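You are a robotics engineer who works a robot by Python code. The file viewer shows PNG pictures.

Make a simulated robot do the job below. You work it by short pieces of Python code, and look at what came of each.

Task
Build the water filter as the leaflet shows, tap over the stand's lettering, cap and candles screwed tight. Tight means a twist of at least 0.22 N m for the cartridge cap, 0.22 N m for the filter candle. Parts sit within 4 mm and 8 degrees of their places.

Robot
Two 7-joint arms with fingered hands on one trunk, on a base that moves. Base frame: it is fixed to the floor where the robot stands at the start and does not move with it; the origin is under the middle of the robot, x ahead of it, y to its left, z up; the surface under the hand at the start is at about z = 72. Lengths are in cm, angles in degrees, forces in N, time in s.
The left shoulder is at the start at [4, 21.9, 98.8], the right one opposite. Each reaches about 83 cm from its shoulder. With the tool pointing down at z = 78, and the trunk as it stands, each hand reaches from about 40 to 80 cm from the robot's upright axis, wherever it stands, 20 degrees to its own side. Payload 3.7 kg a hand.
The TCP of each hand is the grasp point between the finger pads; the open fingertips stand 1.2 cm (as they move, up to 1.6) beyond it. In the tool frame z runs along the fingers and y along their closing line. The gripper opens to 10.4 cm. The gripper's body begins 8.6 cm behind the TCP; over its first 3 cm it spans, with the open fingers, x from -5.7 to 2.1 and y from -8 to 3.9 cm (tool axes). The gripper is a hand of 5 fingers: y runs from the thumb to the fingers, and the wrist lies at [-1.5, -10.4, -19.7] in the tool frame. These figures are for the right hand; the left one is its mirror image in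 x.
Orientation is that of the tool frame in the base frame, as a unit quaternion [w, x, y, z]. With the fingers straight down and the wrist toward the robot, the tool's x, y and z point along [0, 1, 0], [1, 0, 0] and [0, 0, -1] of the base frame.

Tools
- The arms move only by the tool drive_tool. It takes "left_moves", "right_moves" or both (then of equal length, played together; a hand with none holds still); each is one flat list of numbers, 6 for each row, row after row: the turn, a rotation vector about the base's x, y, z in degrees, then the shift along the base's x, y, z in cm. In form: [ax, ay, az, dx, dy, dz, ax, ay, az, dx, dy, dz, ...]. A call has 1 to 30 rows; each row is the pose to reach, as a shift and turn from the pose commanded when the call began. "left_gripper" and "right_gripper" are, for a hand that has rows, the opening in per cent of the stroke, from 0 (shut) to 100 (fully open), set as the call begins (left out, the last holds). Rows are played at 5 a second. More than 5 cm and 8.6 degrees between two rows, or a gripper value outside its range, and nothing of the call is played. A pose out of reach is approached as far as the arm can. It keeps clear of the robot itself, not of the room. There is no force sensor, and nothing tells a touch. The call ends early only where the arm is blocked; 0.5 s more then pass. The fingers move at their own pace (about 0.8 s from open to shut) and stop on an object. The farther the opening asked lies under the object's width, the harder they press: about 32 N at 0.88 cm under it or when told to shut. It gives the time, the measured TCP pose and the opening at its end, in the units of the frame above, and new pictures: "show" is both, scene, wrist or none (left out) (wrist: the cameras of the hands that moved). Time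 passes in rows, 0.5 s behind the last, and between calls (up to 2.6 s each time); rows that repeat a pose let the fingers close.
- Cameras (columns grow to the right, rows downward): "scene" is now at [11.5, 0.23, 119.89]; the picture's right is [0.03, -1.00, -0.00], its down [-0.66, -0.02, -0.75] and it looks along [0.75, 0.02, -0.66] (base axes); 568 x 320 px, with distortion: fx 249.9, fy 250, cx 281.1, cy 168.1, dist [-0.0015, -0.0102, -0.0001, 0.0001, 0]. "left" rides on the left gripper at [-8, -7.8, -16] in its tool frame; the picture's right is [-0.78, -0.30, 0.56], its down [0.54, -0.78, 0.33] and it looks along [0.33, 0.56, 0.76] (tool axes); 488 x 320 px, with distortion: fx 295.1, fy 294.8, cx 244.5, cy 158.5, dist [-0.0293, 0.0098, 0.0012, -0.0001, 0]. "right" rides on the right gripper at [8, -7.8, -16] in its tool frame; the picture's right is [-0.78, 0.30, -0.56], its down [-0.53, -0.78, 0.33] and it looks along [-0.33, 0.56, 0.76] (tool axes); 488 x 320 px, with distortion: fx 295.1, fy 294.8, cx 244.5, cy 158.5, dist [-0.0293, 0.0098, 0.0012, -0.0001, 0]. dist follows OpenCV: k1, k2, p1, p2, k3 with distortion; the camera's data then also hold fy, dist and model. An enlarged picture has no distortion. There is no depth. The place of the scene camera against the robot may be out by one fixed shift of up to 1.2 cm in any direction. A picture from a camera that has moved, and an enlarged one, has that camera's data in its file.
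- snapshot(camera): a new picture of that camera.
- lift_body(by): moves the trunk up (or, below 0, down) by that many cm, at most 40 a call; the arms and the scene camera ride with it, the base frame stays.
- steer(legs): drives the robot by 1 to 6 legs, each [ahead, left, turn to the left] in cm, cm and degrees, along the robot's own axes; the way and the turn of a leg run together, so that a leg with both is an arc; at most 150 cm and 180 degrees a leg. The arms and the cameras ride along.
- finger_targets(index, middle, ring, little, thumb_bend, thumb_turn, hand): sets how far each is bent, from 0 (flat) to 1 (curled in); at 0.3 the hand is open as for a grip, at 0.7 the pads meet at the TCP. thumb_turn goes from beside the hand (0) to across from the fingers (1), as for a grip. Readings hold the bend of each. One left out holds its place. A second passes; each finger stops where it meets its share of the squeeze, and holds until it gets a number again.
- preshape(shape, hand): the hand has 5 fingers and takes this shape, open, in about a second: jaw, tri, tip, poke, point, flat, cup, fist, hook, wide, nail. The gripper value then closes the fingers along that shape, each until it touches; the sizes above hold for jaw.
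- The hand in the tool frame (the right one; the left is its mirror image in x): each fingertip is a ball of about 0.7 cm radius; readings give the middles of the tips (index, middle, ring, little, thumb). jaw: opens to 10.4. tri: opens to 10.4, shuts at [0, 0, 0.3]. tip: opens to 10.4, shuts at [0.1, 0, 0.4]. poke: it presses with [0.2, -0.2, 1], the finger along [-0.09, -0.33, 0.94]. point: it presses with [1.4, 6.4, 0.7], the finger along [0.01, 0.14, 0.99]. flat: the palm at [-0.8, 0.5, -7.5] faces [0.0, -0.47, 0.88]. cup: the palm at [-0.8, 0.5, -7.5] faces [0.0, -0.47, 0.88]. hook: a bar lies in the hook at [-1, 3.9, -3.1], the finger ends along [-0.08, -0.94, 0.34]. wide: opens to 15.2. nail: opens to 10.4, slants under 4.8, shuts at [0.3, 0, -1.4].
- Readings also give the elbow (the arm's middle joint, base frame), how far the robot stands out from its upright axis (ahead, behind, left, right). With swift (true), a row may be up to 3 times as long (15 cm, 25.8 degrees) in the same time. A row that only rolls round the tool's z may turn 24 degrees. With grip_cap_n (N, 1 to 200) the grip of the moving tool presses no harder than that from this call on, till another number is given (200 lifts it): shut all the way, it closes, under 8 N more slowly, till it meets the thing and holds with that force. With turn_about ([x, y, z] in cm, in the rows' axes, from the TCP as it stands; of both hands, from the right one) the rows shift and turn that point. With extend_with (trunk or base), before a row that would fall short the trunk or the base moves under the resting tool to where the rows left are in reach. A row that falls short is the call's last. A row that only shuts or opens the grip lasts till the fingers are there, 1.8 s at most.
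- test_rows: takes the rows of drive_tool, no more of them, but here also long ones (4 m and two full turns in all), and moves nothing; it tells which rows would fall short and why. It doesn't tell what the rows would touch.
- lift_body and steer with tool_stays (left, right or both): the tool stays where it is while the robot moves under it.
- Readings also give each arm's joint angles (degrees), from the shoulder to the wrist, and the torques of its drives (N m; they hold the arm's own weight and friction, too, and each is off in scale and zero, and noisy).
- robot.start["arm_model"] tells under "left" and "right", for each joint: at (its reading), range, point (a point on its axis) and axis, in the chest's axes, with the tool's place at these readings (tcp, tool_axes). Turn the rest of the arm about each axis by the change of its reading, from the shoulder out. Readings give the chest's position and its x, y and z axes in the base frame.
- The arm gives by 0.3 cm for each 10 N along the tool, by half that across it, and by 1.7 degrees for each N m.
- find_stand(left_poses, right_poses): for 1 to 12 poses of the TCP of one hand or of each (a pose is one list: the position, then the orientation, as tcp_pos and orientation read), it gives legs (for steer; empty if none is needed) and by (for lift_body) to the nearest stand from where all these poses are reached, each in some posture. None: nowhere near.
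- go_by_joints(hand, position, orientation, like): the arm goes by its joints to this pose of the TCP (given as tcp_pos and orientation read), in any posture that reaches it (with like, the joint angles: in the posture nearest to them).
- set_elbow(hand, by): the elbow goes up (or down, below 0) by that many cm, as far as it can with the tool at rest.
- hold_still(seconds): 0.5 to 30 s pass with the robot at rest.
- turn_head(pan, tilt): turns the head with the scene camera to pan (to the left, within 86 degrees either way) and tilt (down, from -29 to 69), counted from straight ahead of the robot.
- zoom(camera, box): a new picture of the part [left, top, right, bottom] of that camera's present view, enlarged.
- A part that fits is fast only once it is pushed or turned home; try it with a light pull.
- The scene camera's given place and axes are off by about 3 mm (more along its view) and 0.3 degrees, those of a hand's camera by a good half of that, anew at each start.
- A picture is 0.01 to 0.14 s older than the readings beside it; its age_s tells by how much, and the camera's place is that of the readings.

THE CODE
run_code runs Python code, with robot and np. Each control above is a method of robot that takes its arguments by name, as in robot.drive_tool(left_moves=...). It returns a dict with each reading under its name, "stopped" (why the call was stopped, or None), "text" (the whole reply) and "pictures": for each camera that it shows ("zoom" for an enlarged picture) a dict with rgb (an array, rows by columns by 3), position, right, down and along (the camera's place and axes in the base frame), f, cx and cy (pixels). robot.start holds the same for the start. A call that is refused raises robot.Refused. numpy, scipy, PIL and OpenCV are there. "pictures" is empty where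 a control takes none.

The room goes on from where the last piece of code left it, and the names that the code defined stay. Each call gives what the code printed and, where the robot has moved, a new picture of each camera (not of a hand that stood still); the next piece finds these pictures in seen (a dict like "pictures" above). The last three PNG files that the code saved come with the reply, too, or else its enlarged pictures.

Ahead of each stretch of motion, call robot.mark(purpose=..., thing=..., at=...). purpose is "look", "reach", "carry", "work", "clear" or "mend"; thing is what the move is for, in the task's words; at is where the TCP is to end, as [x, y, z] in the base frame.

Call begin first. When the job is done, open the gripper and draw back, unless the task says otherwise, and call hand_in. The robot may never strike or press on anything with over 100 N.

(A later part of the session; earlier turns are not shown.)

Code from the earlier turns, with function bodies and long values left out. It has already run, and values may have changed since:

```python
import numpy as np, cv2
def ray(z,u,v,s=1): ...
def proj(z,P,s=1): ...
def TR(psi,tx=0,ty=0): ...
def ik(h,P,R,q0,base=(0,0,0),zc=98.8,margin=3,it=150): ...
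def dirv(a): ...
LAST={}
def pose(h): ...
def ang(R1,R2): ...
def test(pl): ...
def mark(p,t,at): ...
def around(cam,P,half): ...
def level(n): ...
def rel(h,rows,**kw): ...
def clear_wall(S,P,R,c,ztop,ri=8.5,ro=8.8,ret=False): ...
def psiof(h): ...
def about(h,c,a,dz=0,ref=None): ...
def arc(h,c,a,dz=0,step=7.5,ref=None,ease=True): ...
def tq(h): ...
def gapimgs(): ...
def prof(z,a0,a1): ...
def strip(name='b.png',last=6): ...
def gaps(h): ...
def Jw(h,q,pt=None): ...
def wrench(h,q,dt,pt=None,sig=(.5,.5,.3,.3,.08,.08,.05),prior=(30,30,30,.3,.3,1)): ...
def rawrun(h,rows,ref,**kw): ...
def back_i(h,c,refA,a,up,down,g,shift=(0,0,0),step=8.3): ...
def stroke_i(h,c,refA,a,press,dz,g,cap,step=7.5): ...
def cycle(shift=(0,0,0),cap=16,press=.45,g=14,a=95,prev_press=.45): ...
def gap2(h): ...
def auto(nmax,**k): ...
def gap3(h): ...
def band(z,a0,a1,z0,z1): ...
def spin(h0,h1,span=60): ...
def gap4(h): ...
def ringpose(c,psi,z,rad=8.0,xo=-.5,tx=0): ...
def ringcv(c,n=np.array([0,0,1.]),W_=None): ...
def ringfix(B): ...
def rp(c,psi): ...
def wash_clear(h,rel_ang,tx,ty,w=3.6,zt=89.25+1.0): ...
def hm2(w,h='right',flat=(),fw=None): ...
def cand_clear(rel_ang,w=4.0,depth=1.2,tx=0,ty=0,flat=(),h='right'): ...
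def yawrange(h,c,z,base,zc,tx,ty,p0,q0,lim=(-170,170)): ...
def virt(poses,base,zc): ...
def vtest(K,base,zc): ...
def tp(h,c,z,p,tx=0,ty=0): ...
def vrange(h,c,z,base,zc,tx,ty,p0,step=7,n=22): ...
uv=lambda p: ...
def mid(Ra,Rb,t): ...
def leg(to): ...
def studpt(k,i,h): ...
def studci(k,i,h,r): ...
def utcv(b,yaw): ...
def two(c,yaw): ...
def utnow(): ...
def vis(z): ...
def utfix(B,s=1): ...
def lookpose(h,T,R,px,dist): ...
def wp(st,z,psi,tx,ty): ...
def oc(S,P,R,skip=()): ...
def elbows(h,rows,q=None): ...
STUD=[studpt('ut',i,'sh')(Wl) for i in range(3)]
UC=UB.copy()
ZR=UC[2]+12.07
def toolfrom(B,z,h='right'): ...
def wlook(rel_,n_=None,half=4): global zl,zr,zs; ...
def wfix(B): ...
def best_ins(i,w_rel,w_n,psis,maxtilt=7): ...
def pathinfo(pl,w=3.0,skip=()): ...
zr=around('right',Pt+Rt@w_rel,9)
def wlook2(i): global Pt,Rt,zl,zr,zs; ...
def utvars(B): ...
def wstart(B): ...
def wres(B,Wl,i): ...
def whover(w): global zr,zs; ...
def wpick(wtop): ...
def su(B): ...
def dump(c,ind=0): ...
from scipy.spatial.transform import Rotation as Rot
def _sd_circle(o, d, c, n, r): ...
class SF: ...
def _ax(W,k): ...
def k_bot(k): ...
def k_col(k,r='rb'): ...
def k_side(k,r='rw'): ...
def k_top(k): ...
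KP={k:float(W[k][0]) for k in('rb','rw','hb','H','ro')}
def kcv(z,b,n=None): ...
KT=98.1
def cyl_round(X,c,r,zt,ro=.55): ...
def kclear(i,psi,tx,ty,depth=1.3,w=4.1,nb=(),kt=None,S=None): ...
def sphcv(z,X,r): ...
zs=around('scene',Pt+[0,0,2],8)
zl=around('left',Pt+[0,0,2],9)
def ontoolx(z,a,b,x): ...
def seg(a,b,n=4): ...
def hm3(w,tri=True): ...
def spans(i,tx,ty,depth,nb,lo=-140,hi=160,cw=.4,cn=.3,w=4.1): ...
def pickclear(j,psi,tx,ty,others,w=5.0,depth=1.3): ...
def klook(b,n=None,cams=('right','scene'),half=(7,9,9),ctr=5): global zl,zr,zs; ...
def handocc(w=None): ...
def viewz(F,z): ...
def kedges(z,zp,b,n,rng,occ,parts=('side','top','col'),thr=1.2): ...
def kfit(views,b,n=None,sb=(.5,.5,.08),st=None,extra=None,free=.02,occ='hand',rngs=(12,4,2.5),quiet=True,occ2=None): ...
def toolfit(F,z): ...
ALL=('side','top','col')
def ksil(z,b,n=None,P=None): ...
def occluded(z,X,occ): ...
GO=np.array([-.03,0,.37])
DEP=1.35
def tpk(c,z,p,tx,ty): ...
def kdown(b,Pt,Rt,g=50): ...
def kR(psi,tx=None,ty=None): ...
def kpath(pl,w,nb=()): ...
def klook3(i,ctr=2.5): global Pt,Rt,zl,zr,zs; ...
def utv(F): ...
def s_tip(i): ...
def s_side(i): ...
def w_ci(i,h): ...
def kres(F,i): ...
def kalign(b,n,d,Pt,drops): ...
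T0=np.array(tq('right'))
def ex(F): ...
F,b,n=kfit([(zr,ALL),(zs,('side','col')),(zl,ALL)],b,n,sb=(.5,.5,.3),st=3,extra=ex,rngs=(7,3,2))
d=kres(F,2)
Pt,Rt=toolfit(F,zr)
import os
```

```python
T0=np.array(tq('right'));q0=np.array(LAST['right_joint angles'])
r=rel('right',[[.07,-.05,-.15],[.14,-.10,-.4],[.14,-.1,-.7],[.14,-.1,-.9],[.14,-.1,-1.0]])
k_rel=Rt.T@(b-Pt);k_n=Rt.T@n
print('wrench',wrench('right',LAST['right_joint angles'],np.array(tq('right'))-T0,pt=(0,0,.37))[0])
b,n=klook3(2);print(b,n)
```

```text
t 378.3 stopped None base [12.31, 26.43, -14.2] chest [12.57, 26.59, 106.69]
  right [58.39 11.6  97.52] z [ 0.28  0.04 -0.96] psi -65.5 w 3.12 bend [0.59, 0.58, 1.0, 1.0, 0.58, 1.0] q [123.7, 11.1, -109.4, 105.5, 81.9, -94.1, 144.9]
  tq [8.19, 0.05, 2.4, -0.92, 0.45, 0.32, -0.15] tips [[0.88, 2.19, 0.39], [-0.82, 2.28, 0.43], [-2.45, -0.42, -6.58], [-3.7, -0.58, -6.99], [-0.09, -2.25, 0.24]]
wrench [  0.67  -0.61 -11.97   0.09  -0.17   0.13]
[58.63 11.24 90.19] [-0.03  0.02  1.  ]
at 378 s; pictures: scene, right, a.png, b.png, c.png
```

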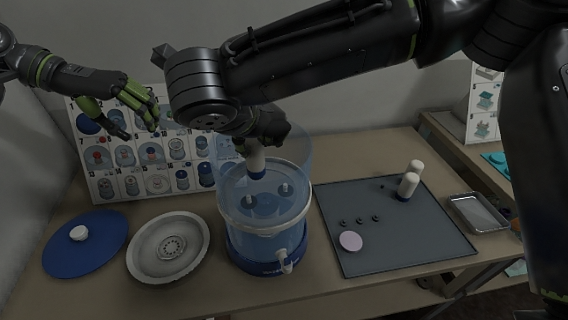

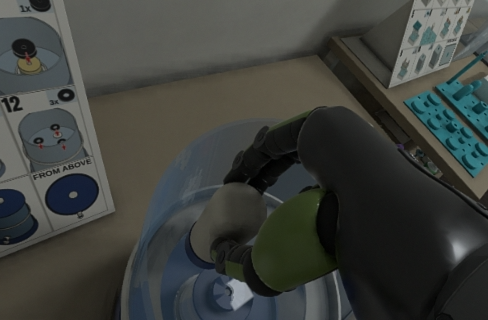

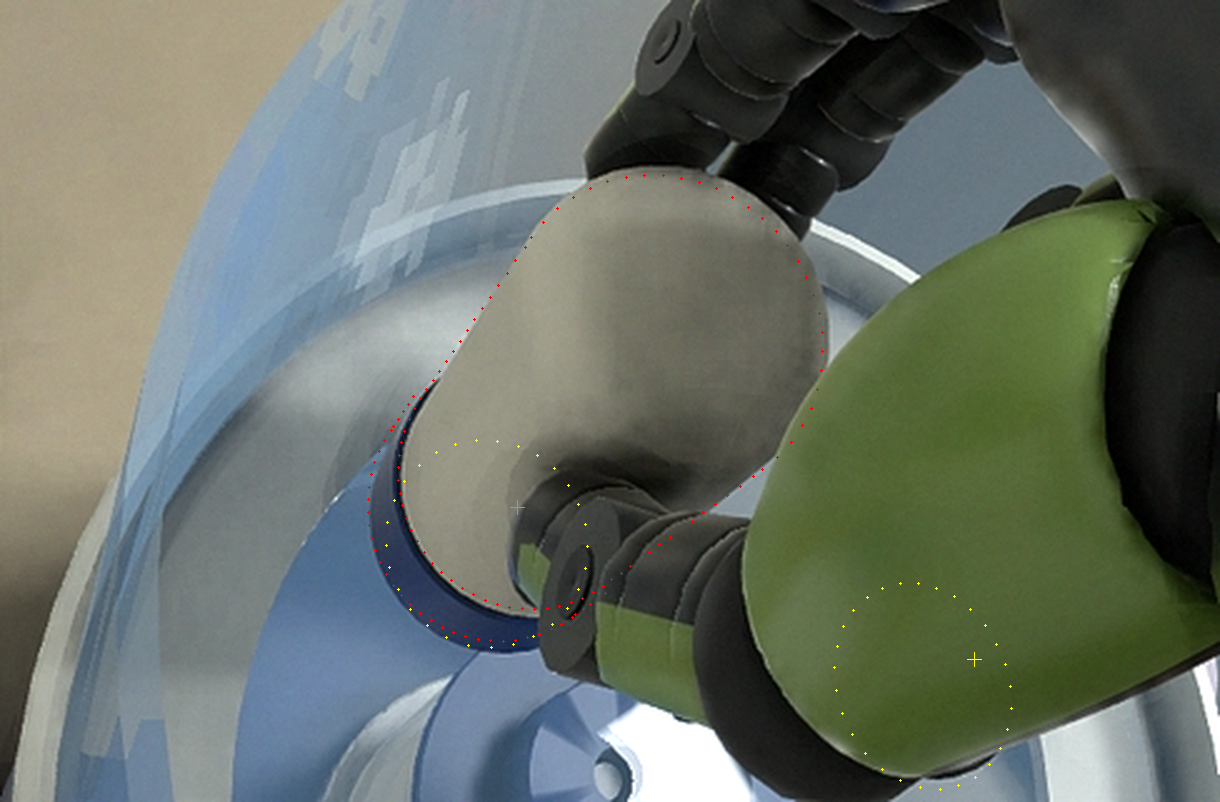

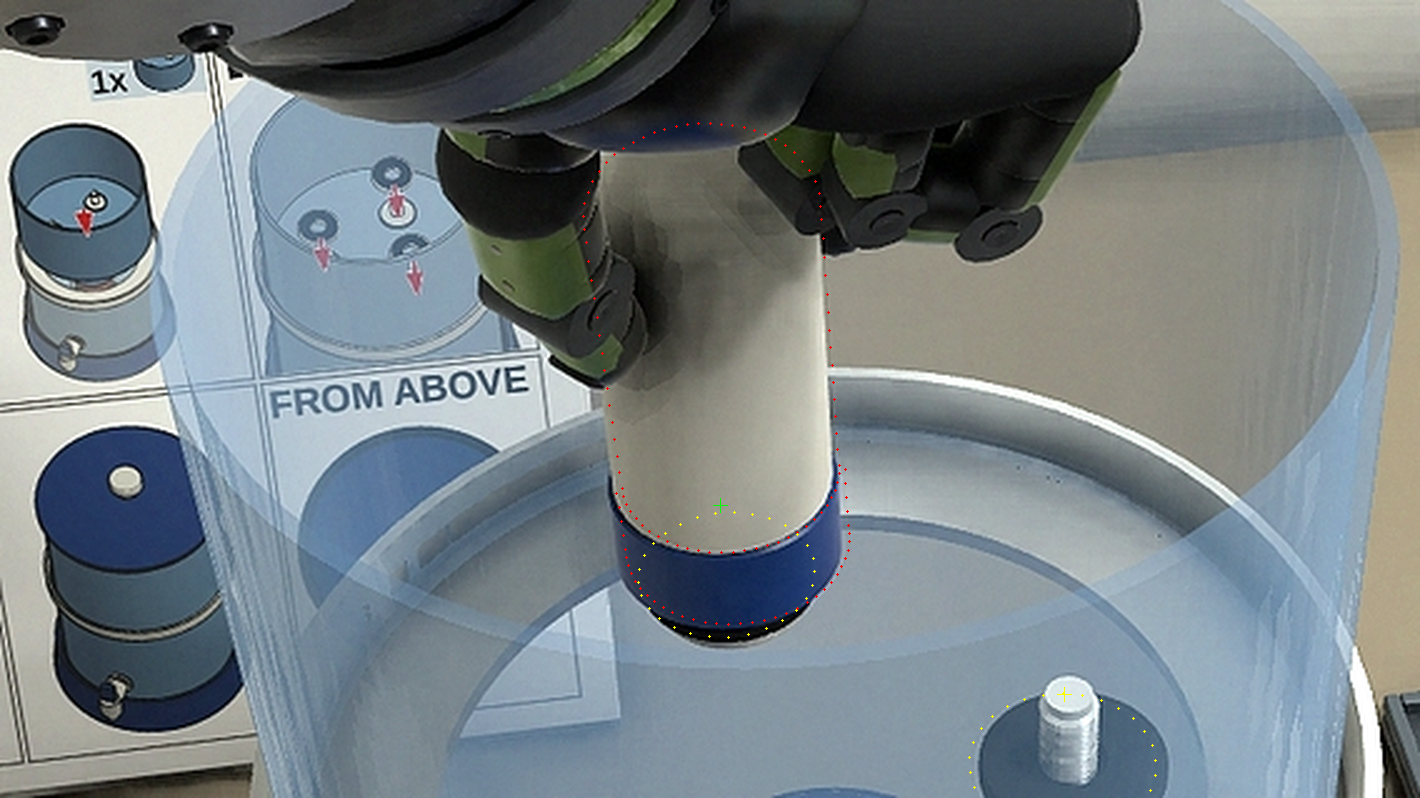

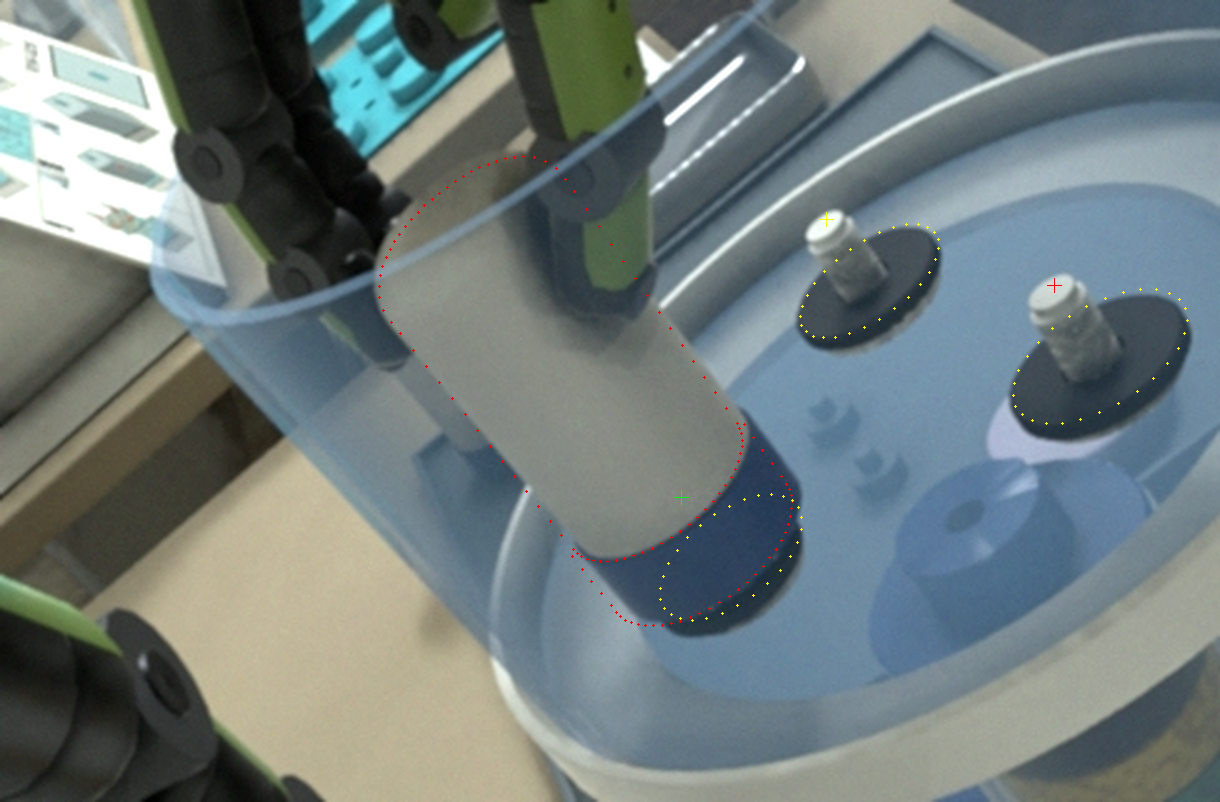

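```python
def mktpl(z,q,half=(16,16)):
    u_,v_=(np.array(q)+.5)/2.5-.5;g=z['rgb'].astype(np.float32).mean(2)
    return cv2.getRectSubPix(g,(2*half[0]+1,2*half[1]+1),(float(u_),float(v_)))
def findtpl(z,T,P,rng=22):
    p=np.ravel(proj(z,P));g=z['rgb'].astype(np.float32).mean(2);h,w=T.shape
    A=cv2.getRectSubPix(g,(w+2*rng,h+2*rng),(float(p[0]),float(p[1])));m=cv2.matchTemplate(A,T,cv2.TM_CCOEFF_NORMED);j,i=np.unravel_index(m.argmax(),m.shape)
    def sub(a,b,c): return 0 if a-2*b+c==0 else .5*(a-c)/(a-2*b+c)
    if not(0<i<2*rng and 0<j<2*rng): return None,0
    return p+[i-rng+sub(*m[j,i-1:i+2]),j-rng+sub(*m[j-1:j+2,i])],float(m.max())
TPL=[('left',0,mktpl(zl,(1053,294))),('left',1,mktpl(zl,(827,227))),('scene',1,mktpl(zs,(1069,692)))]
def botedges(z,zp,b,n,rng,occ):
    # blue foot against whatever lies below: edge of blueness
    I=z['rgb'].astype(float);y=dict(z);y['rgb']=np.repeat((I[...,2]-I[...,0])[...,None],3,2);return kedges(y,zp,b,n,rng,occ,('bot',))
def kmeas(i,b,n=None,cams=('right','scene','left'),pics=False,rngs=(7,3,2),tpl=None,occ2=None,verbose=False):
    global zr,zs,zl
    c=np.r_[STUD[i][:2],STUD[i][2]+2.5];zr=around('right',c+[0,0,2],7.5);zs=around('scene',c,12);zl=around('left',c,11);Z_={'right':zr,'scene':zs,'left':zl}
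    found=[]
    for cam,j,T in (TPL if tpl is None else tpl):
        p,sc=findtpl(Z_[cam],T,STUD[j])
        if sc>.8: found.append((cam,j,p))
    def ex(F):
        utv(F)
        for cam,j,p in found: F.add(Z_[cam],'pt',[p],s_tip(j),sc=1,sig=.4,name='tip%d'%j)
    import io,contextlib
    with contextlib.redirect_stdout(io.StringIO()) if not verbose else contextlib.nullcontext():
        F,b,n=kfit([(Z_[c_],ALL if c_!='scene' else('side','col')) for c_ in cams],b,n,sb=(.4,.4,.3),st=3,extra=ex,rngs=rngs,occ2=occ2)
    if not pics:
        for f_ in('a.png','b.png','c.png'):
            if os.path.exists(f_): os.remove(f_)
    W=F.W;s_=studpt('ut',i,'sh')(W);Pt,Rt=toolfit(F,zr)
    print('gap %.2f off %s lean %s | tank %s yaw %.1f tips %d | grip pt in tool %s'%(b[2]-W['ut'][2]-.85,np.round(b[:2]-s_[:2],2),np.round(W['k'][3:],1),np.round(W['ut'],2),W['utyaw'][0],len(found),np.round(Rt.T@(b+n*(KP['H']-DEP)-Pt),2)))
    return F,b,n
F,b,n=kmeas(2,np.array([58.45,11.55,90.35]),verbose=True,pics=True)
print(toolfit(F,zr)[0],pose('right'))
```

```text
cost 29.9 n 153
  k [58.42 11.59 90.51 -0.17 -0.08] +- [0.07 0.07 0.07 0.16 0.25]
  ut [54.13 11.63 88.93] +- [0.07 0.07 0.08]
  utyaw [119.32] +- [0.21]
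  sr [4.31] +- [0.01]
  sh [2.55] +- [0.01]
  worst [(1.1, 'left', 'tip1'), (1.0, 'left', 'top'), (0.7, 'right', 'side'), (0.5, 'scene', 'tip1'), (0.5, 'right', 'top')]
gap 0.73 off [-0.02  0.01] lean [-0.2 -0.1] | tank [54.13 11.63 88.93] yaw 119.3 tips 3 | grip pt in tool [-0.06  0.13  0.16]
[58.35 11.72 97.62] (array([58.39, 11.6 , 97.52]), array([[ 0.87,  0.41,  0.28],
       [ 0.42, -0.91,  0.05],
       [ 0.27,  0.08, -0.96]]))
at 378 s; pictures: a.png, b.png, c.png
```

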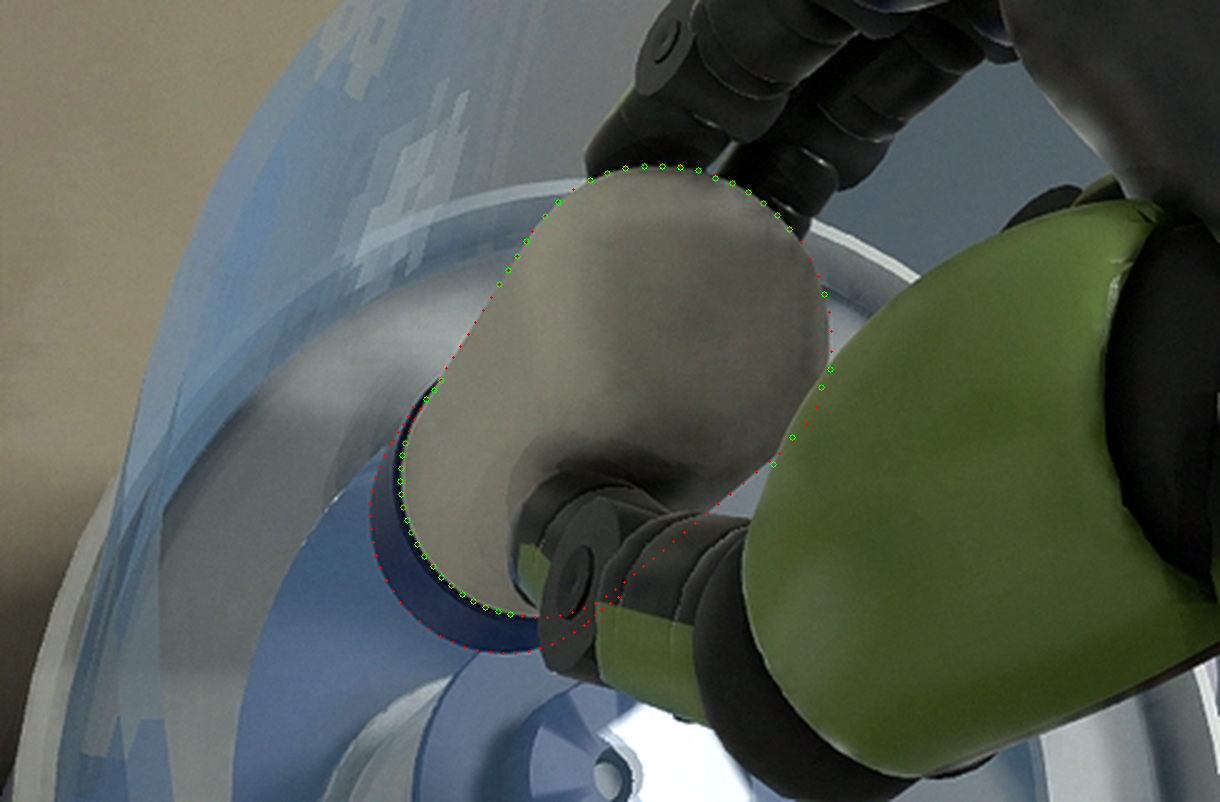

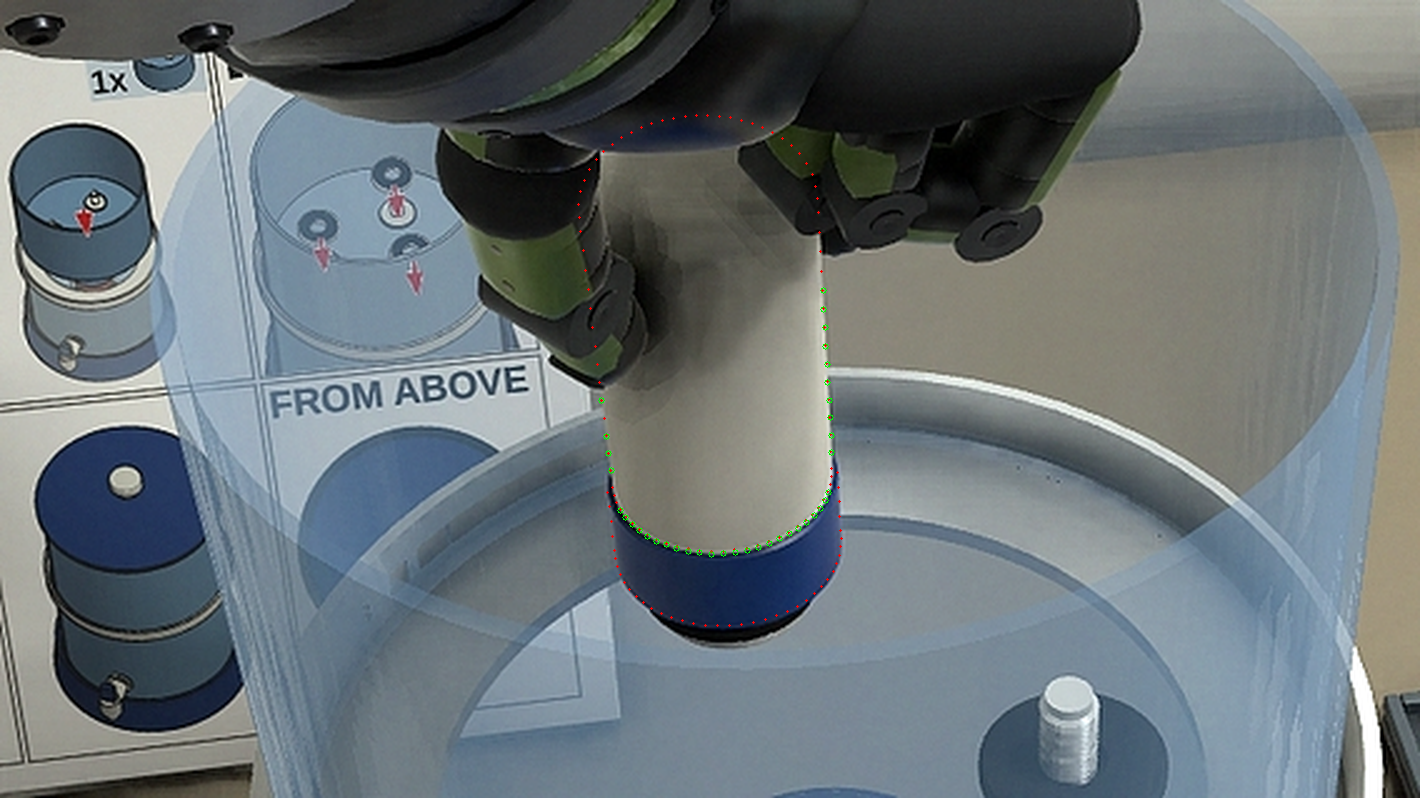

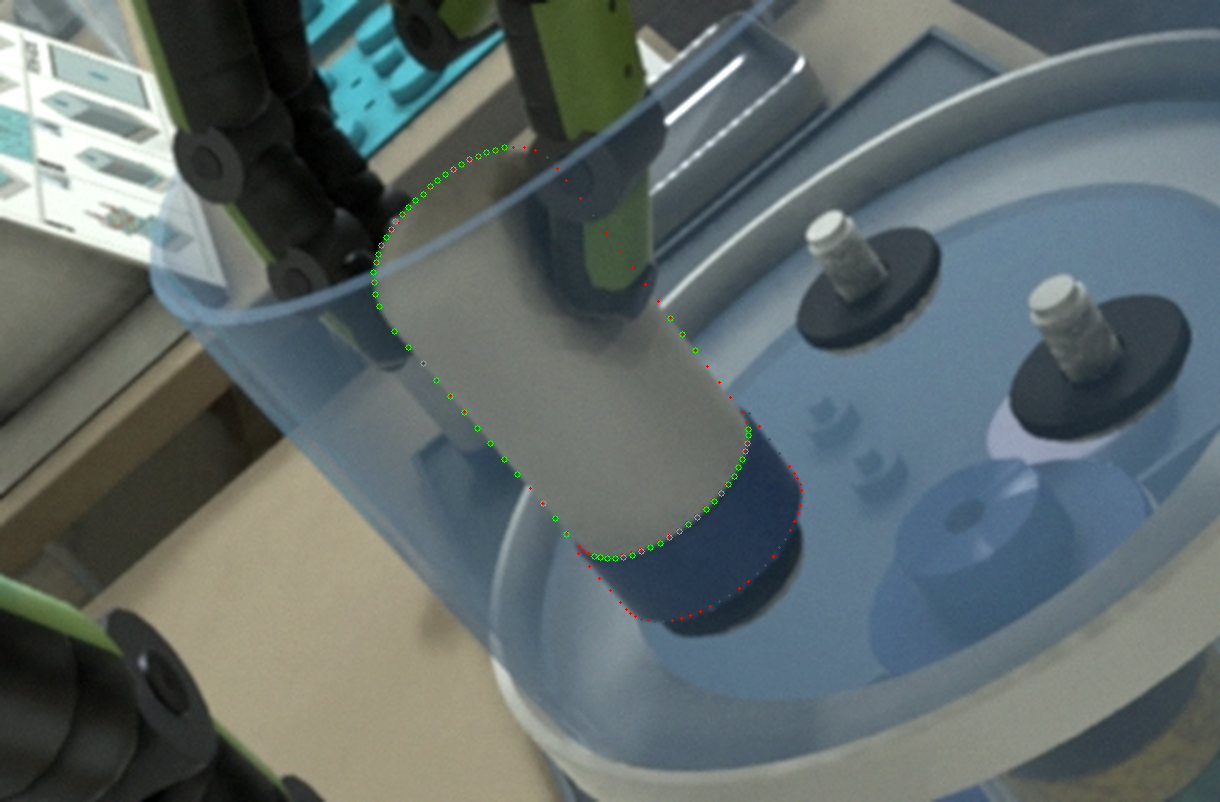

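```python
Pt,Rt=toolfit(F,zr)
CMD=[Pt-[0,0,.45],Rt]          # commanded pose, in true coordinates
AX=np.array([58.43,11.58,0]);PSI=-65.5
def cmd(rows,**kw):
    global CMD
    r=rawrun('right',rows,tuple(CMD),**kw);CMD=list(rows[-1]);return r
def turnrows(a,dz=0,step=7.5,ref=None,dzfast=0,shift=(0,0,0)):
    A=arc('right',AX,a,dz,step,ref=tuple(CMD) if ref is None else ref);n=len(A)
    return [(p+np.array([0,0,dzfast*min(1,(i+1)/3)])+np.array(shift)*(i+1)/n,q) for i,(p,q) in enumerate(A)]
def status(T=None):
    print(' psi %.1f'%psiof('right'),'pos',pose('right')[0],'w',LAST['right_gripper_width'],'tips',[LAST['right_fingertips'][j] for j in(0,1,4)],'\n q',LAST['right_joint angles'],'tq',tq('right'))
print([round(kclear(2,p,-2.5,16,1.55,4.1,kt=98.8,S=hm3(4.1))[0],2) for p in(-62,-66,-70,-115,-120,-125)])
rows=turnrows(-56,-.03,dzfast=.2)
print(test({'right':[(p-CMD[0]+pose('right')[0],q@CMD[1].T@pose('right')[1]) for p,q in rows]})[:100])
mark('work','filter candle',rows[-1][0])
r=cmd(rows);PSI-=56;status()
F,b,n=kmeas(2,b,n,pics=True)
```

```text
[0.14, 0.36, 0.59, 0.82, 0.6, 0.39]
every row is in reach
right fingertips at the last pose, as now bent (base frame): [[58.2, 9.1, 97.0
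 psi -121.3 pos [58.45 11.48 97.52] w 3.23 tips [[0.74, 2.19, 0.31], [-0.89, 2.32, 0.43], [-0.01, -2.29, 0.23]] 
 q [123.0, -10.3, -122.1, 68.3, 115.1, -111.4, 172.7] tq [11.79, 2.47, 2.53, -3.35, -0.17, 0.19, -0.13]
gap 0.68 off [-0.02 -0.01] lean [0.1 0. ] | tank [54.09 11.61 88.92] yaw 119.2 tips 3 | grip pt in tool [-0.07  0.15  0.21]
at 381 s; pictures: scene, right, a.png, b.png, c.png
```

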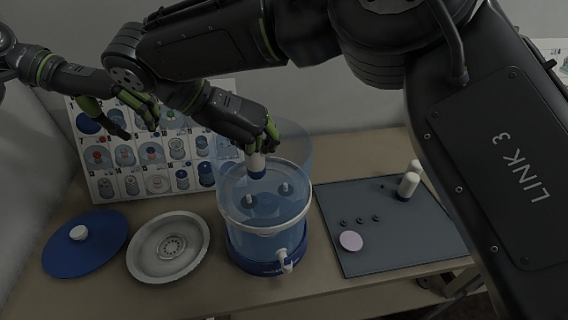

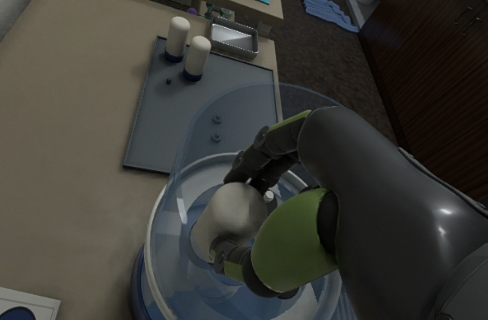

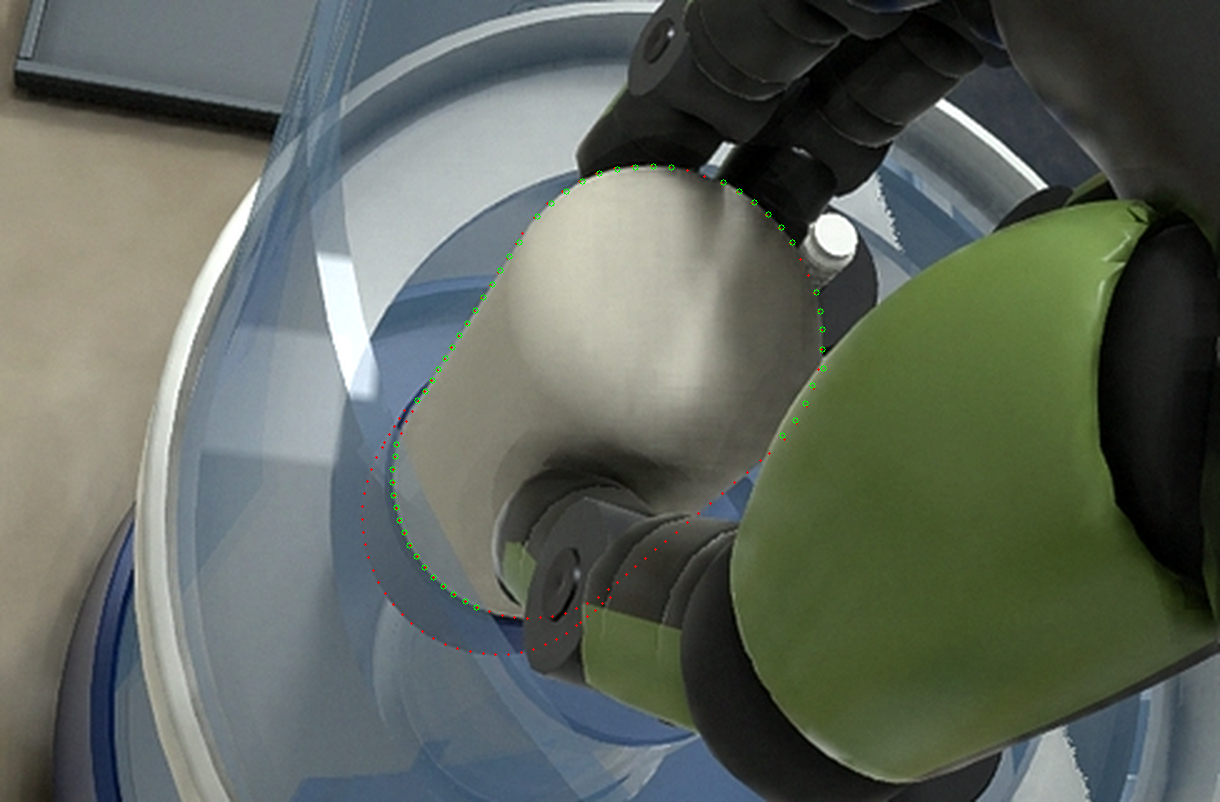

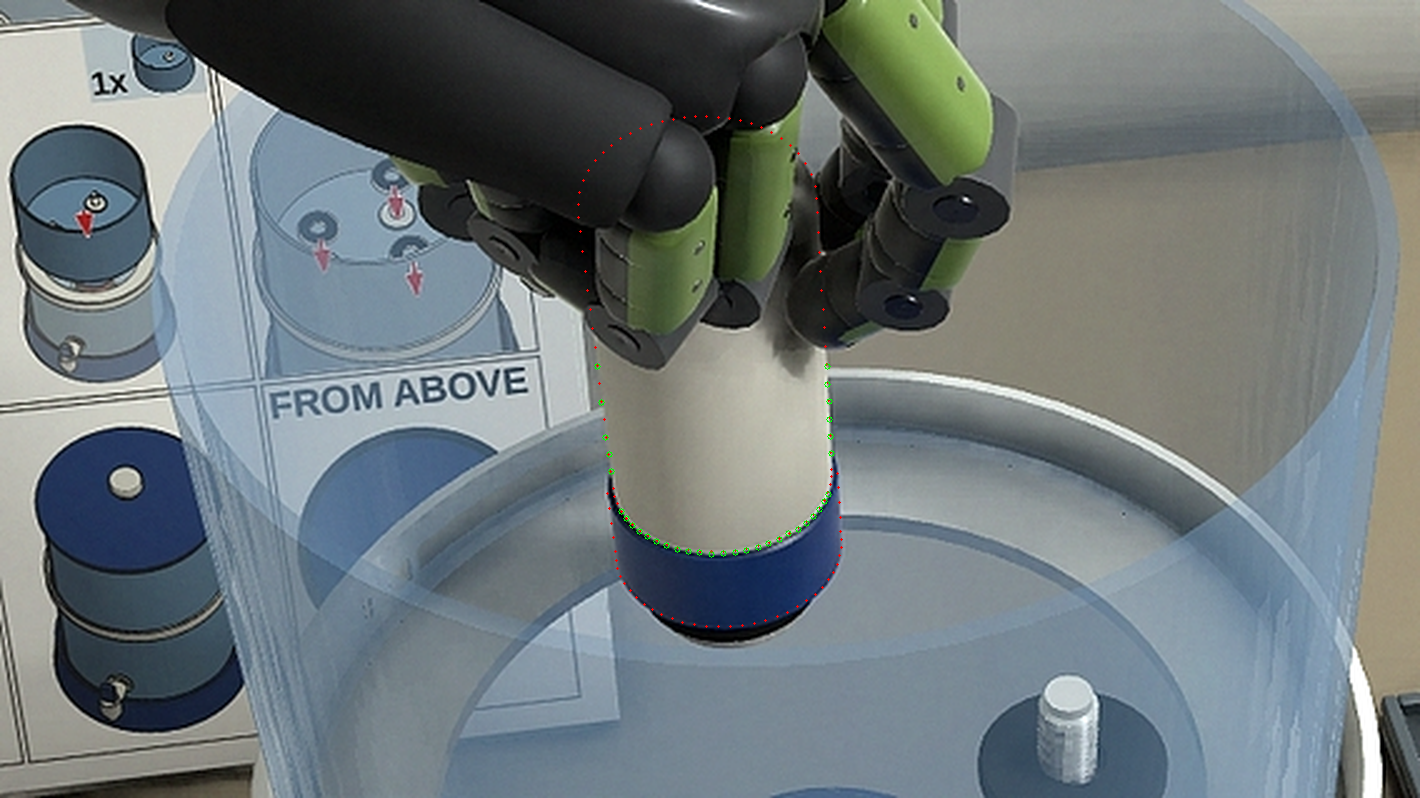

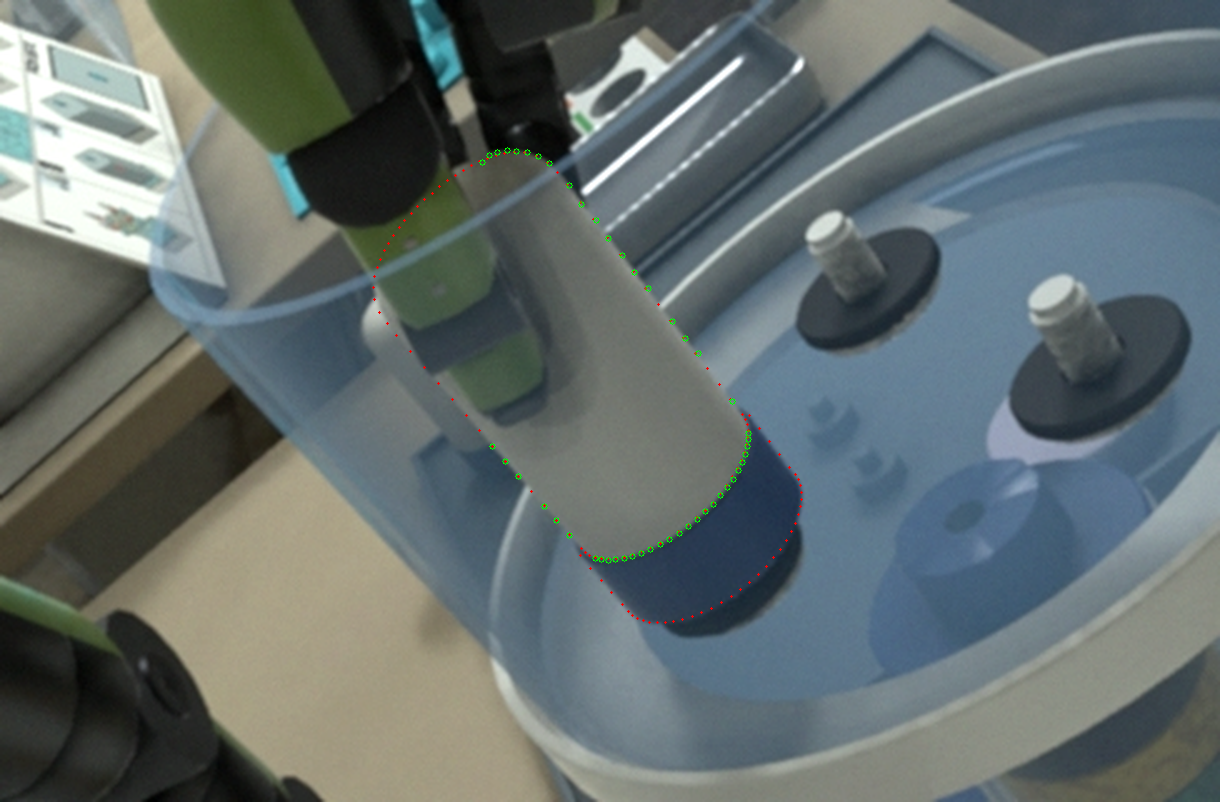

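```python
def topclear(i,psi,tx,ty,w,h,kt,nb=()):
    S=hm3(w);P,R=tpk(STUD[i],kt+h,psi,tx,ty);X=P+S[:,:3]@R.T
    return min(clear_wall(S,P,R,UC,ZR),min([9]+[(cyl_round(X,STUD[j],1.9,KT)-S[:,3]).min() for j in nb]))
ps=list(range(-120,170,20));print(ps)
for kt in(98.75,98.15):
    for w,h in((1.3,.85),(1.8,.7),(2.3,.45)):
        for tx,ty in((0,0),(-5,0),(-10,0)):
            print(kt,w,h,tx,ty,[round(topclear(2,p,tx,ty,w,h,kt),1) for p in ps])
```

```text
[-120, -100, -80, -60, -40, -20, 0, 20, 40, 60, 80, 100, 120, 140, 160]
98.75 1.3 0.85 0 0 [1.7, 2.3, 1.7, 1.1, 0.8, 0.3, 0.0, -0.0, 0.1, 0.4, 1.0, 1.8, 1.7, 1.3, 1.1]
98.75 1.3 0.85 -5 0 [1.6, 2.2, 1.9, 1.4, 1.1, 0.6, 0.4, 0.3, 0.4, 0.7, 1.2, 1.9, 1.5, 1.1, 0.8]
98.75 1.3 0.85 -10 0 [1.3, 1.9, 2.0, 1.5, 1.3, 0.9, 0.7, 0.6, 0.7, 1.0, 1.4, 1.9, 1.3, 0.9, 0.6]
98.75 1.8 0.7 0 0 [1.6, 2.2, 1.5, 1.0, 0.6, 0.1, -0.2, -0.3, -0.1, 0.2, 0.9, 1.6, 1.6, 1.1, 0.8]
98.75 1.8 0.7 -5 0 [1.4, 2.0, 1.7, 1.2, 0.9, 0.4, 0.1, 0.1, 0.2, 0.5, 1.0, 1.8, 1.4, 0.9, 0.6]
98.75 1.8 0.7 -10 0 [1.1, 1.7, 1.8, 1.4, 1.1, 0.7, 0.5, 0.4, 0.5, 0.8, 1.3, 1.7, 1.1, 0.6, 0.4]
98.75 2.3 0.45 0 0 [1.3, 2.0, 1.3, 0.7, 0.3, -0.2, -0.5, -0.5, -0.4, 0.1, 0.6, 1.4, 1.3, 0.8, 0.5]
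98.75 2.3 0.45 -5 0 [1.1, 1.8, 1.5, 1.0, 0.6, 0.1, -0.2, -0.2, -0.1, 0.3, 0.9, 1.7, 1.1, 0.6, 0.3]
98.75 2.3 0.45 -10 0 [0.8, 1.5, 1.7, 1.2, 0.9, 0.4, 0.2, 0.1, 0.2, 0.6, 1.1, 1.5, 0.8, 0.3, 0.1]
98.15 1.3 0.85 0 0 [1.6, 2.2, 1.5, 1.0, 0.3, -0.0, -0.1, -0.2, -0.1, 0.1, 0.7, 1.5, 1.6, 1.2, 0.9]
98.15 1.3 0.85 -5 0 [1.3, 2.0, 1.7, 1.2, 0.7, 0.4, 0.1, -0.0, 0.1, 0.5, 1.0, 1.7, 1.3, 0.8, 0.6]
98.15 1.3 0.85 -10 0 [1.0, 1.7, 1.8, 1.4, 1.1, 0.6, 0.3, 0.2, 0.4, 0.7, 1.2, 1.6, 1.0, 0.5, 0.2]
98.15 1.8 0.7 0 0 [1.4, 2.1, 1.3, 0.8, 0.1, -0.2, -0.3, -0.4, -0.3, -0.1, 0.5, 1.4, 1.4, 1.0, 0.7]
98.15 1.8 0.7 -5 0 [1.1, 1.8, 1.5, 1.0, 0.5, 0.2, -0.1, -0.2, -0.1, 0.3, 0.8, 1.5, 1.1, 0.6, 0.3]
98.15 1.8 0.7 -10 0 [0.8, 1.5, 1.7, 1.2, 0.9, 0.4, 0.1, 0.0, 0.2, 0.5, 1.1, 1.4, 0.8, 0.3, -0.0]
98.15 2.3 0.45 0 0 [1.2, 1.9, 1.1, 0.5, -0.1, -0.5, -0.5, -0.6, -0.5, -0.3, 0.3, 1.2, 1.2, 0.7, 0.4]
98.15 2.3 0.45 -5 0 [0.9, 1.6, 1.4, 0.8, 0.3, -0.1, -0.3, -0.4, -0.2, 0.1, 0.6, 1.4, 0.9, 0.3, 0.1]
98.15 2.3 0.45 -10 0 [0.6, 1.3, 1.6, 1.0, 0.7, 0.2, -0.1, -0.2, -0.0, 0.3, 0.9, 1.2, 0.6, 0.0, -0.3]
at 381 s; pictures: none, as the robot has not moved
```

```python
Pt,Rt=toolfit(F,zr);zv=viewz(F,zs)
def ontool(z,a,b_,ax,val):
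    o,d=ray(z,a,b_,2.5);o_=Rt.T@(o-Pt);d_=Rt.T@d;t=(val-o_[ax])/d_[ax];p=o_+t*d_;return np.round(p,2),np.round(Pt+Rt@p,2)
for nm,a,b_,x in(('little PIP disc',612,338,-4.9),('little corner',660,366,-4.9),('ring PIP disc',730,302,-3.5),('mid PIP disc',958,207,-1.7),('mid DIP disc',903,305,-1.55),('mid tip',830,305,-.87),('little DIP',505,247,-4.6),('little MCP',670,180,-4.7)):
    print(nm,*ontool(zv,a,b_,0,x))
def spans2(i,tx,ty,depth,kt,nb,lo,hi,cw=.35,cn=.3,w=3.9):
    S=hm3(w);ps=np.arange(lo,hi+1,2);ok=[]
    for p in ps:
        P,R=tpk(STUD[i],kt-depth,p,tx,ty);X=P+S[:,:3]@R.T
        ok.append(clear_wall(S,P,R,UC,ZR)>=cw and min([9]+[(cyl_round(X,STUD[j],1.9,KT)-S[:,3]).min() for j in nb])>=cn)
    best=(0,0,0);s=None
    for p,o in zip(list(ps)+[999],ok+[False]):
        if o and s is None:s=p
        if o:e=p
        if not o and s is not None: best=max(best,(int(e-s),int(s),int(e)));s=None
    return best
UC=np.array([54.1,11.62,88.93]);STUD=np.array([UC+4.31*dirv(119.25+120*j)+[0,0,2.555] for j in range(3)]);print(STUD)
for kt in(98.75,98.2):
  for dep in(.9,):
    print('top',kt,'depth',dep)
    for ty in(12,17,22,27):
        print(ty,[(tx,spans2(2,tx,ty,dep,kt,(),-119,-20)) for tx in(-12,-8,-4,0)])
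```

```text
little PIP disc [-4.9   0.5  -4.03] [ 53.37  14.44 100.22]
little corner [-4.9   1.05 -3.35] [53.22 13.83 99.61]
ring PIP disc [-3.5   1.78 -2.97] [54.08 12.46 99.67]
mid PIP disc [-1.7   4.94 -2.96] [ 53.95   8.9  100.39]
mid DIP disc [-1.55  3.7  -0.19] [55.24  9.31 97.67]
mid tip [-0.87  2.28  0.85] [56.74  9.98 96.75]
little DIP [-4.6  -0.67 -5.74] [ 53.9   15.64 101.85]
little MCP [-4.7   2.03 -7.45] [ 52.1   13.74 103.68]
[[51.99 15.38 91.49]
 [51.9   7.92 91.49]
 [58.41 11.56 91.49]]
top 98.75 depth 0.9
12 [(-12, (64, -113, -49)), (-8, (64, -119, -55)), (-4, (56, -119, -63)), (0, (50, -119, -69))]
17 [(-12, (66, -115, -49)), (-8, (62, -119, -57)), (-4, (56, -119, -63)), (0, (52, -119, -67))]
22 [(-12, (68, -117, -49)), (-8, (62, -119, -57)), (-4, (56, -119, -63)), (0, (52, -119, -67))]
27 [(-12, (66, -119, -53)), (-8, (60, -119, -59)), (-4, (56, -119, -63)), (0, (54, -119, -65))]
top 98.2 depth 0.9
12 [(-12, (58, -109, -51)), (-8, (58, -117, -59)), (-4, (54, -119, -65)), (0, (50, -119, -69))]
17 [(-12, (58, -111, -53)), (-8, (60, -119, -59)), (-4, (56, -119, -63)), (0, (52, -119, -67))]
22 [(-12, (60, -113, -53)), (-8, (60, -119, -59)), (-4, (56, -119, -63)), (0, (52, -119, -67))]
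27 [(-12, (60, -115, -55)), (-8, (60, -119, -59)), (-4, (56, -119, -63)), (0, (54, -119, -65))]
at 381 s; pictures: none, as the robot has not moved
```

```python
CURL=[[(-3,2.9,-8,.95),(-2.8,1.8,-3.1,.9),(-2.6,-.4,-4.8,.85),(-2.5,-.5,-6.5,.8)],[(-4.7,2.1,-7.7,.9),(-4.3,.6,-4.0,.9),(-4.0,-.7,-5.6,.8),(-3.7,-.6,-7,.75)]]
def toreading(rows): 
    P,R=pose('right');return [(p-CMD[0]+P,q@CMD[1].T@R) for p,q in rows]
def rowsclear(i,rows,w,nb=(),own=None):
    S=hm3(w);o=[]
    for p,q in rows:
        X=p+S[:,:3]@q.T;c=[clear_wall(S,p,q,UC,ZR)]+[(cyl_round(X,STUD[j],1.9,KT)-S[:,3]).min() for j in nb]
        if own is not None: c.append((cyl_round(X,STUD[i],1.9,own)-S[:,3]).min())
        o.append(round(float(min(c)),1))
    return o
def steps(rows):
    L=[tuple(CMD)]+list(rows);return round(max(np.linalg.norm(a[0]-b_[0]) for a,b_ in zip(L,L[1:])),1),round(max(ang(a[1],b_[1]) for a,b_ in zip(L,L[1:])),1)
ktop=b[2]+KP['H'];AX=np.array([58.41,11.57,0]);print(ktop,CMD[0])
def topp(psi,dz,tx=-8,ty=0,sh=0.1):
    R=TR(psi,tx,ty);return np.array([AX[0],AX[1],ktop+.8+dz])-R@(GO+[0,sh,0]),R
def lerp(A,Bq,t): return A[0]+(Bq[0]-A[0])*t,mid(A[1],Bq[1],t)
C0=tuple(CMD)
rows1=[(C0[0]+[0,0,.35],C0[1])]
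for a,dz in((3,1.2),(8,2.2),(15,3.0),(22,3.4),(27,3.5)): rows1.append(about('right',AX,a,dz,C0))
print(rowsclear(2,rows1,4.2),rowsclear(2,rows1,4.2,own=ktop),steps(rows1))
E1=rows1[-1];E2=topp(-30,.9);n_=10
s_=np.cumsum([.45,.85]+[1]*(n_-4)+[.85,.5]);s_/=s_[-1]
rows2=[lerp(E1,E2,t) for t in s_]+[topp(-30,.35),topp(-30,-.1),topp(-30,-.4)]
print(rowsclear(2,rows2,1.1),rowsclear(2,rows2,1.1,own=ktop),steps(rows1+rows2),[np.round(p,2) for p,q in rows2[-5:]])
print(test({'right':toreading(rows1+rows2)})[:200])
print(test({'right':toreading(rows1+rows2[:10]+[topp(p,0) for p in(0,30,60,90,120,140,150,160,170)])})[:600])
```

```text
98.75316274657123 [58.5  11.72 97.34]
[0.3, 0.6, 1.0, 1.4, 1.8, 2.0] [0.1, 0.1, 0.4, 0.9, 1.2, 1.3] (np.float64(1.0), np.float64(7.0))
[2.6, 2.5, 2.3, 2.2, 2.0, 1.9, 1.8, 1.7, 1.6, 1.6, 1.3, 1.1, 1.0] [0.8, 0.8, 0.7, 0.7, 0.7, 0.7, 0.7, 0.7, 0.7, 0.7, 0.1, -0.3, -0.6] (np.float64(1.0), np.float64(7.5)) [array([ 58.3 ,  11.68, 100.81]), array([ 58.29,  11.67, 100.81]), array([ 58.29,  11.67, 100.26]), array([58.29, 11.67, 99.81]), array([58.29, 11.67, 99.51])]
every row is in reach
right fingertips at the last pose, as now bent (base frame): [[60.6, 11.1, 99.2], [59.9, 9.5, 99.1], [56.0, 10.0, 105.7], [55.1, 9.1, 106.1], [56.4, 12.6, 98.7]]
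right hand would fall short: row 20, 21, 22, 23, 24, 25 (row 20: the arm would meet the robot's body; short by 0.0 cm and 130.0 degrees; no clear posture reaches the last pose from here; it does with the base 10.0 cm ahead and 0.0 to the left; it does with the tool turned by [-5.0, -30.0, 0.0] degrees about the base axes; with extend_with the robot looks for a place from which the rows are in reach)
right fingertips at the last pose, as now bent (base frame): [[56.3, 10.9, 99.6], [56.4, 12.6, 99.5], [60.3, 13.5, 106.1], [60.7, 14.6, 106.5], [60.8, 10.9, 99.1]]
at 381 s; pictures: scene
```

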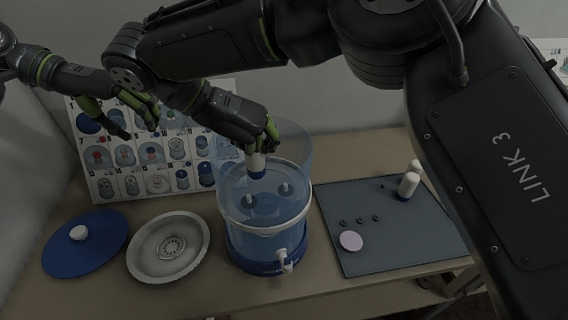

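```python
for tx in(-8,0):
    rows=rows1[-1:]+[topp(p,0,tx) for p in range(-80,170,10)]
    print(tx,test({'right':toreading(rows)})[:420])
q=np.array(LAST['right_joint angles'])
for p in range(-120,170,10):
    P_,R_=topp(p,0);q,e=ik('right',P_,R_,q,LAST['robot x, y, heading'],LAST['chest position'][2])
    if p%30==0: print(p,np.round(q),round(e,2),np.round(elbows('right',[(P_,R_)],q)[0]))
```

```text
-8 right hand would fall short: row 17, 18, 19, 20, 21, 22, 23, 24, 25, 26 (row 17: the arm would meet the robot's body; short by 0.0 cm and 150.0 degrees; the last pose is in reach with the trunk moved by 15.0 cm; with extend_with the robot looks for a place from which the rows are in reach)
right fingertips at the last pose, as now bent (base frame): [[56.2, 11.3, 99.6], [56.7, 12.9, 99.5], [60.6, 13.2, 106.1], [61.3,
0 right hand would fall short: row 16, 17, 18, 19, 20, 21, 22, 23, 24, 25, 26 (row 16: the arm would meet the robot's body; short by 0.0 cm and 161.0 degrees; another posture of the arm reaches the last pose; with extend_with the robot looks for a place from which the rows are in reach)
right fingertips at the last pose, as now bent (base frame): [[56.2, 11.3, 99.3], [56.7, 12.9, 99.2], [59.7, 13.5, 106.2], [60.3, 14.5
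-120 [ 128.  -20. -144.   53.  139. -112.  146.] 0.93 [ 37.  10. 124.]
-90 [ 136.  -16. -136.   72.  124.  -97.  132.] 0.0 [ 34.   9. 128.]
-60 [ 144.   -7. -131.   93.  110.  -78.  121.] 0.0 [ 31.   5. 131.]
-30 [ 146.    5. -130.  108.   93.  -60.  108.] 0.0 [ 28.  -2. 132.]
0 [ 144.   19. -131.  114.   82.  -42.   84.] 0.01 [ 27.  -9. 131.]
30 [ 135.   32. -126.  110.  102.  -30.   31.] 0.0 [ 27. -15. 126.]
60 [ 115.   37. -105.   96.  128.  -47.  -25.] 0.01 [ 30. -19. 118.]
90 [105.  29. -94.  76. 140. -73. -61.] 0.01 [ 34. -16. 114.]
120 [ 102.   14.  -90.   52.  143. -101.  -88.] 0.01 [ 39.  -9. 113.]
150 [ 112.    2. -119.   42.  161. -112. -123.] 1.95 [ 40.  -2. 118.]
at 381 s; pictures: scene
```

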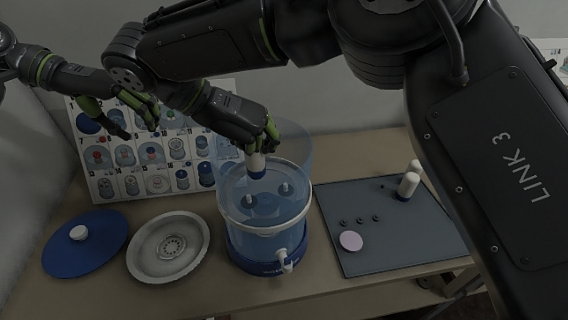

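```python
mark('reach','filter candle',rows2[-1][0])
r=cmd(rows1,right_gripper=41)
r=cmd(rows2[:-2],right_gripper=11);T0=np.array(tq('right'));status()
r=cmd(rows2[-2:]);PSI=-30;status()
print('wrench',wrench('right',LAST['right_joint angles'],np.array(tq('right'))-T0,pt=(0,0,.37))[0])
F,b,n=kmeas(2,b,n,pics=True)
```

```text
psi -30.0 pos [ 58.26  11.55 100.21] w 1.05 tips [[0.78, 1.23, 0.49], [-0.79, 1.32, 0.42], [-0.01, -1.27, 0.27]] 
 q [129.0, 16.1, -110.2, 108.2, 79.5, -82.7, 105.8] tq [11.75, 0.25, 4.76, -3.17, -0.49, -0.13, -0.02]
 psi -30.1 pos [58.17 11.42 99.92] w 1.32 tips [[0.78, 1.23, 0.49], [-0.8, 1.3, 0.34], [0.04, -1.47, 0.2]] 
 q [128.6, 16.0, -110.3, 108.2, 78.9, -82.7, 106.3] tq [7.02, -0.84, 2.52, -1.5, 0.52, 0.59, -0.1]
wrench [  1.88   0.69 -10.39   0.1    0.01   0.15]
gap 0.70 off [-0.02 -0.01] lean [-0.3  0.2] | tank [54.2  11.61 88.98] yaw 119.4 tips 3 | grip pt in tool [ 0.06 -0.16  2.57]
at 386 s; pictures: scene, right, a.png, b.png, c.png
```

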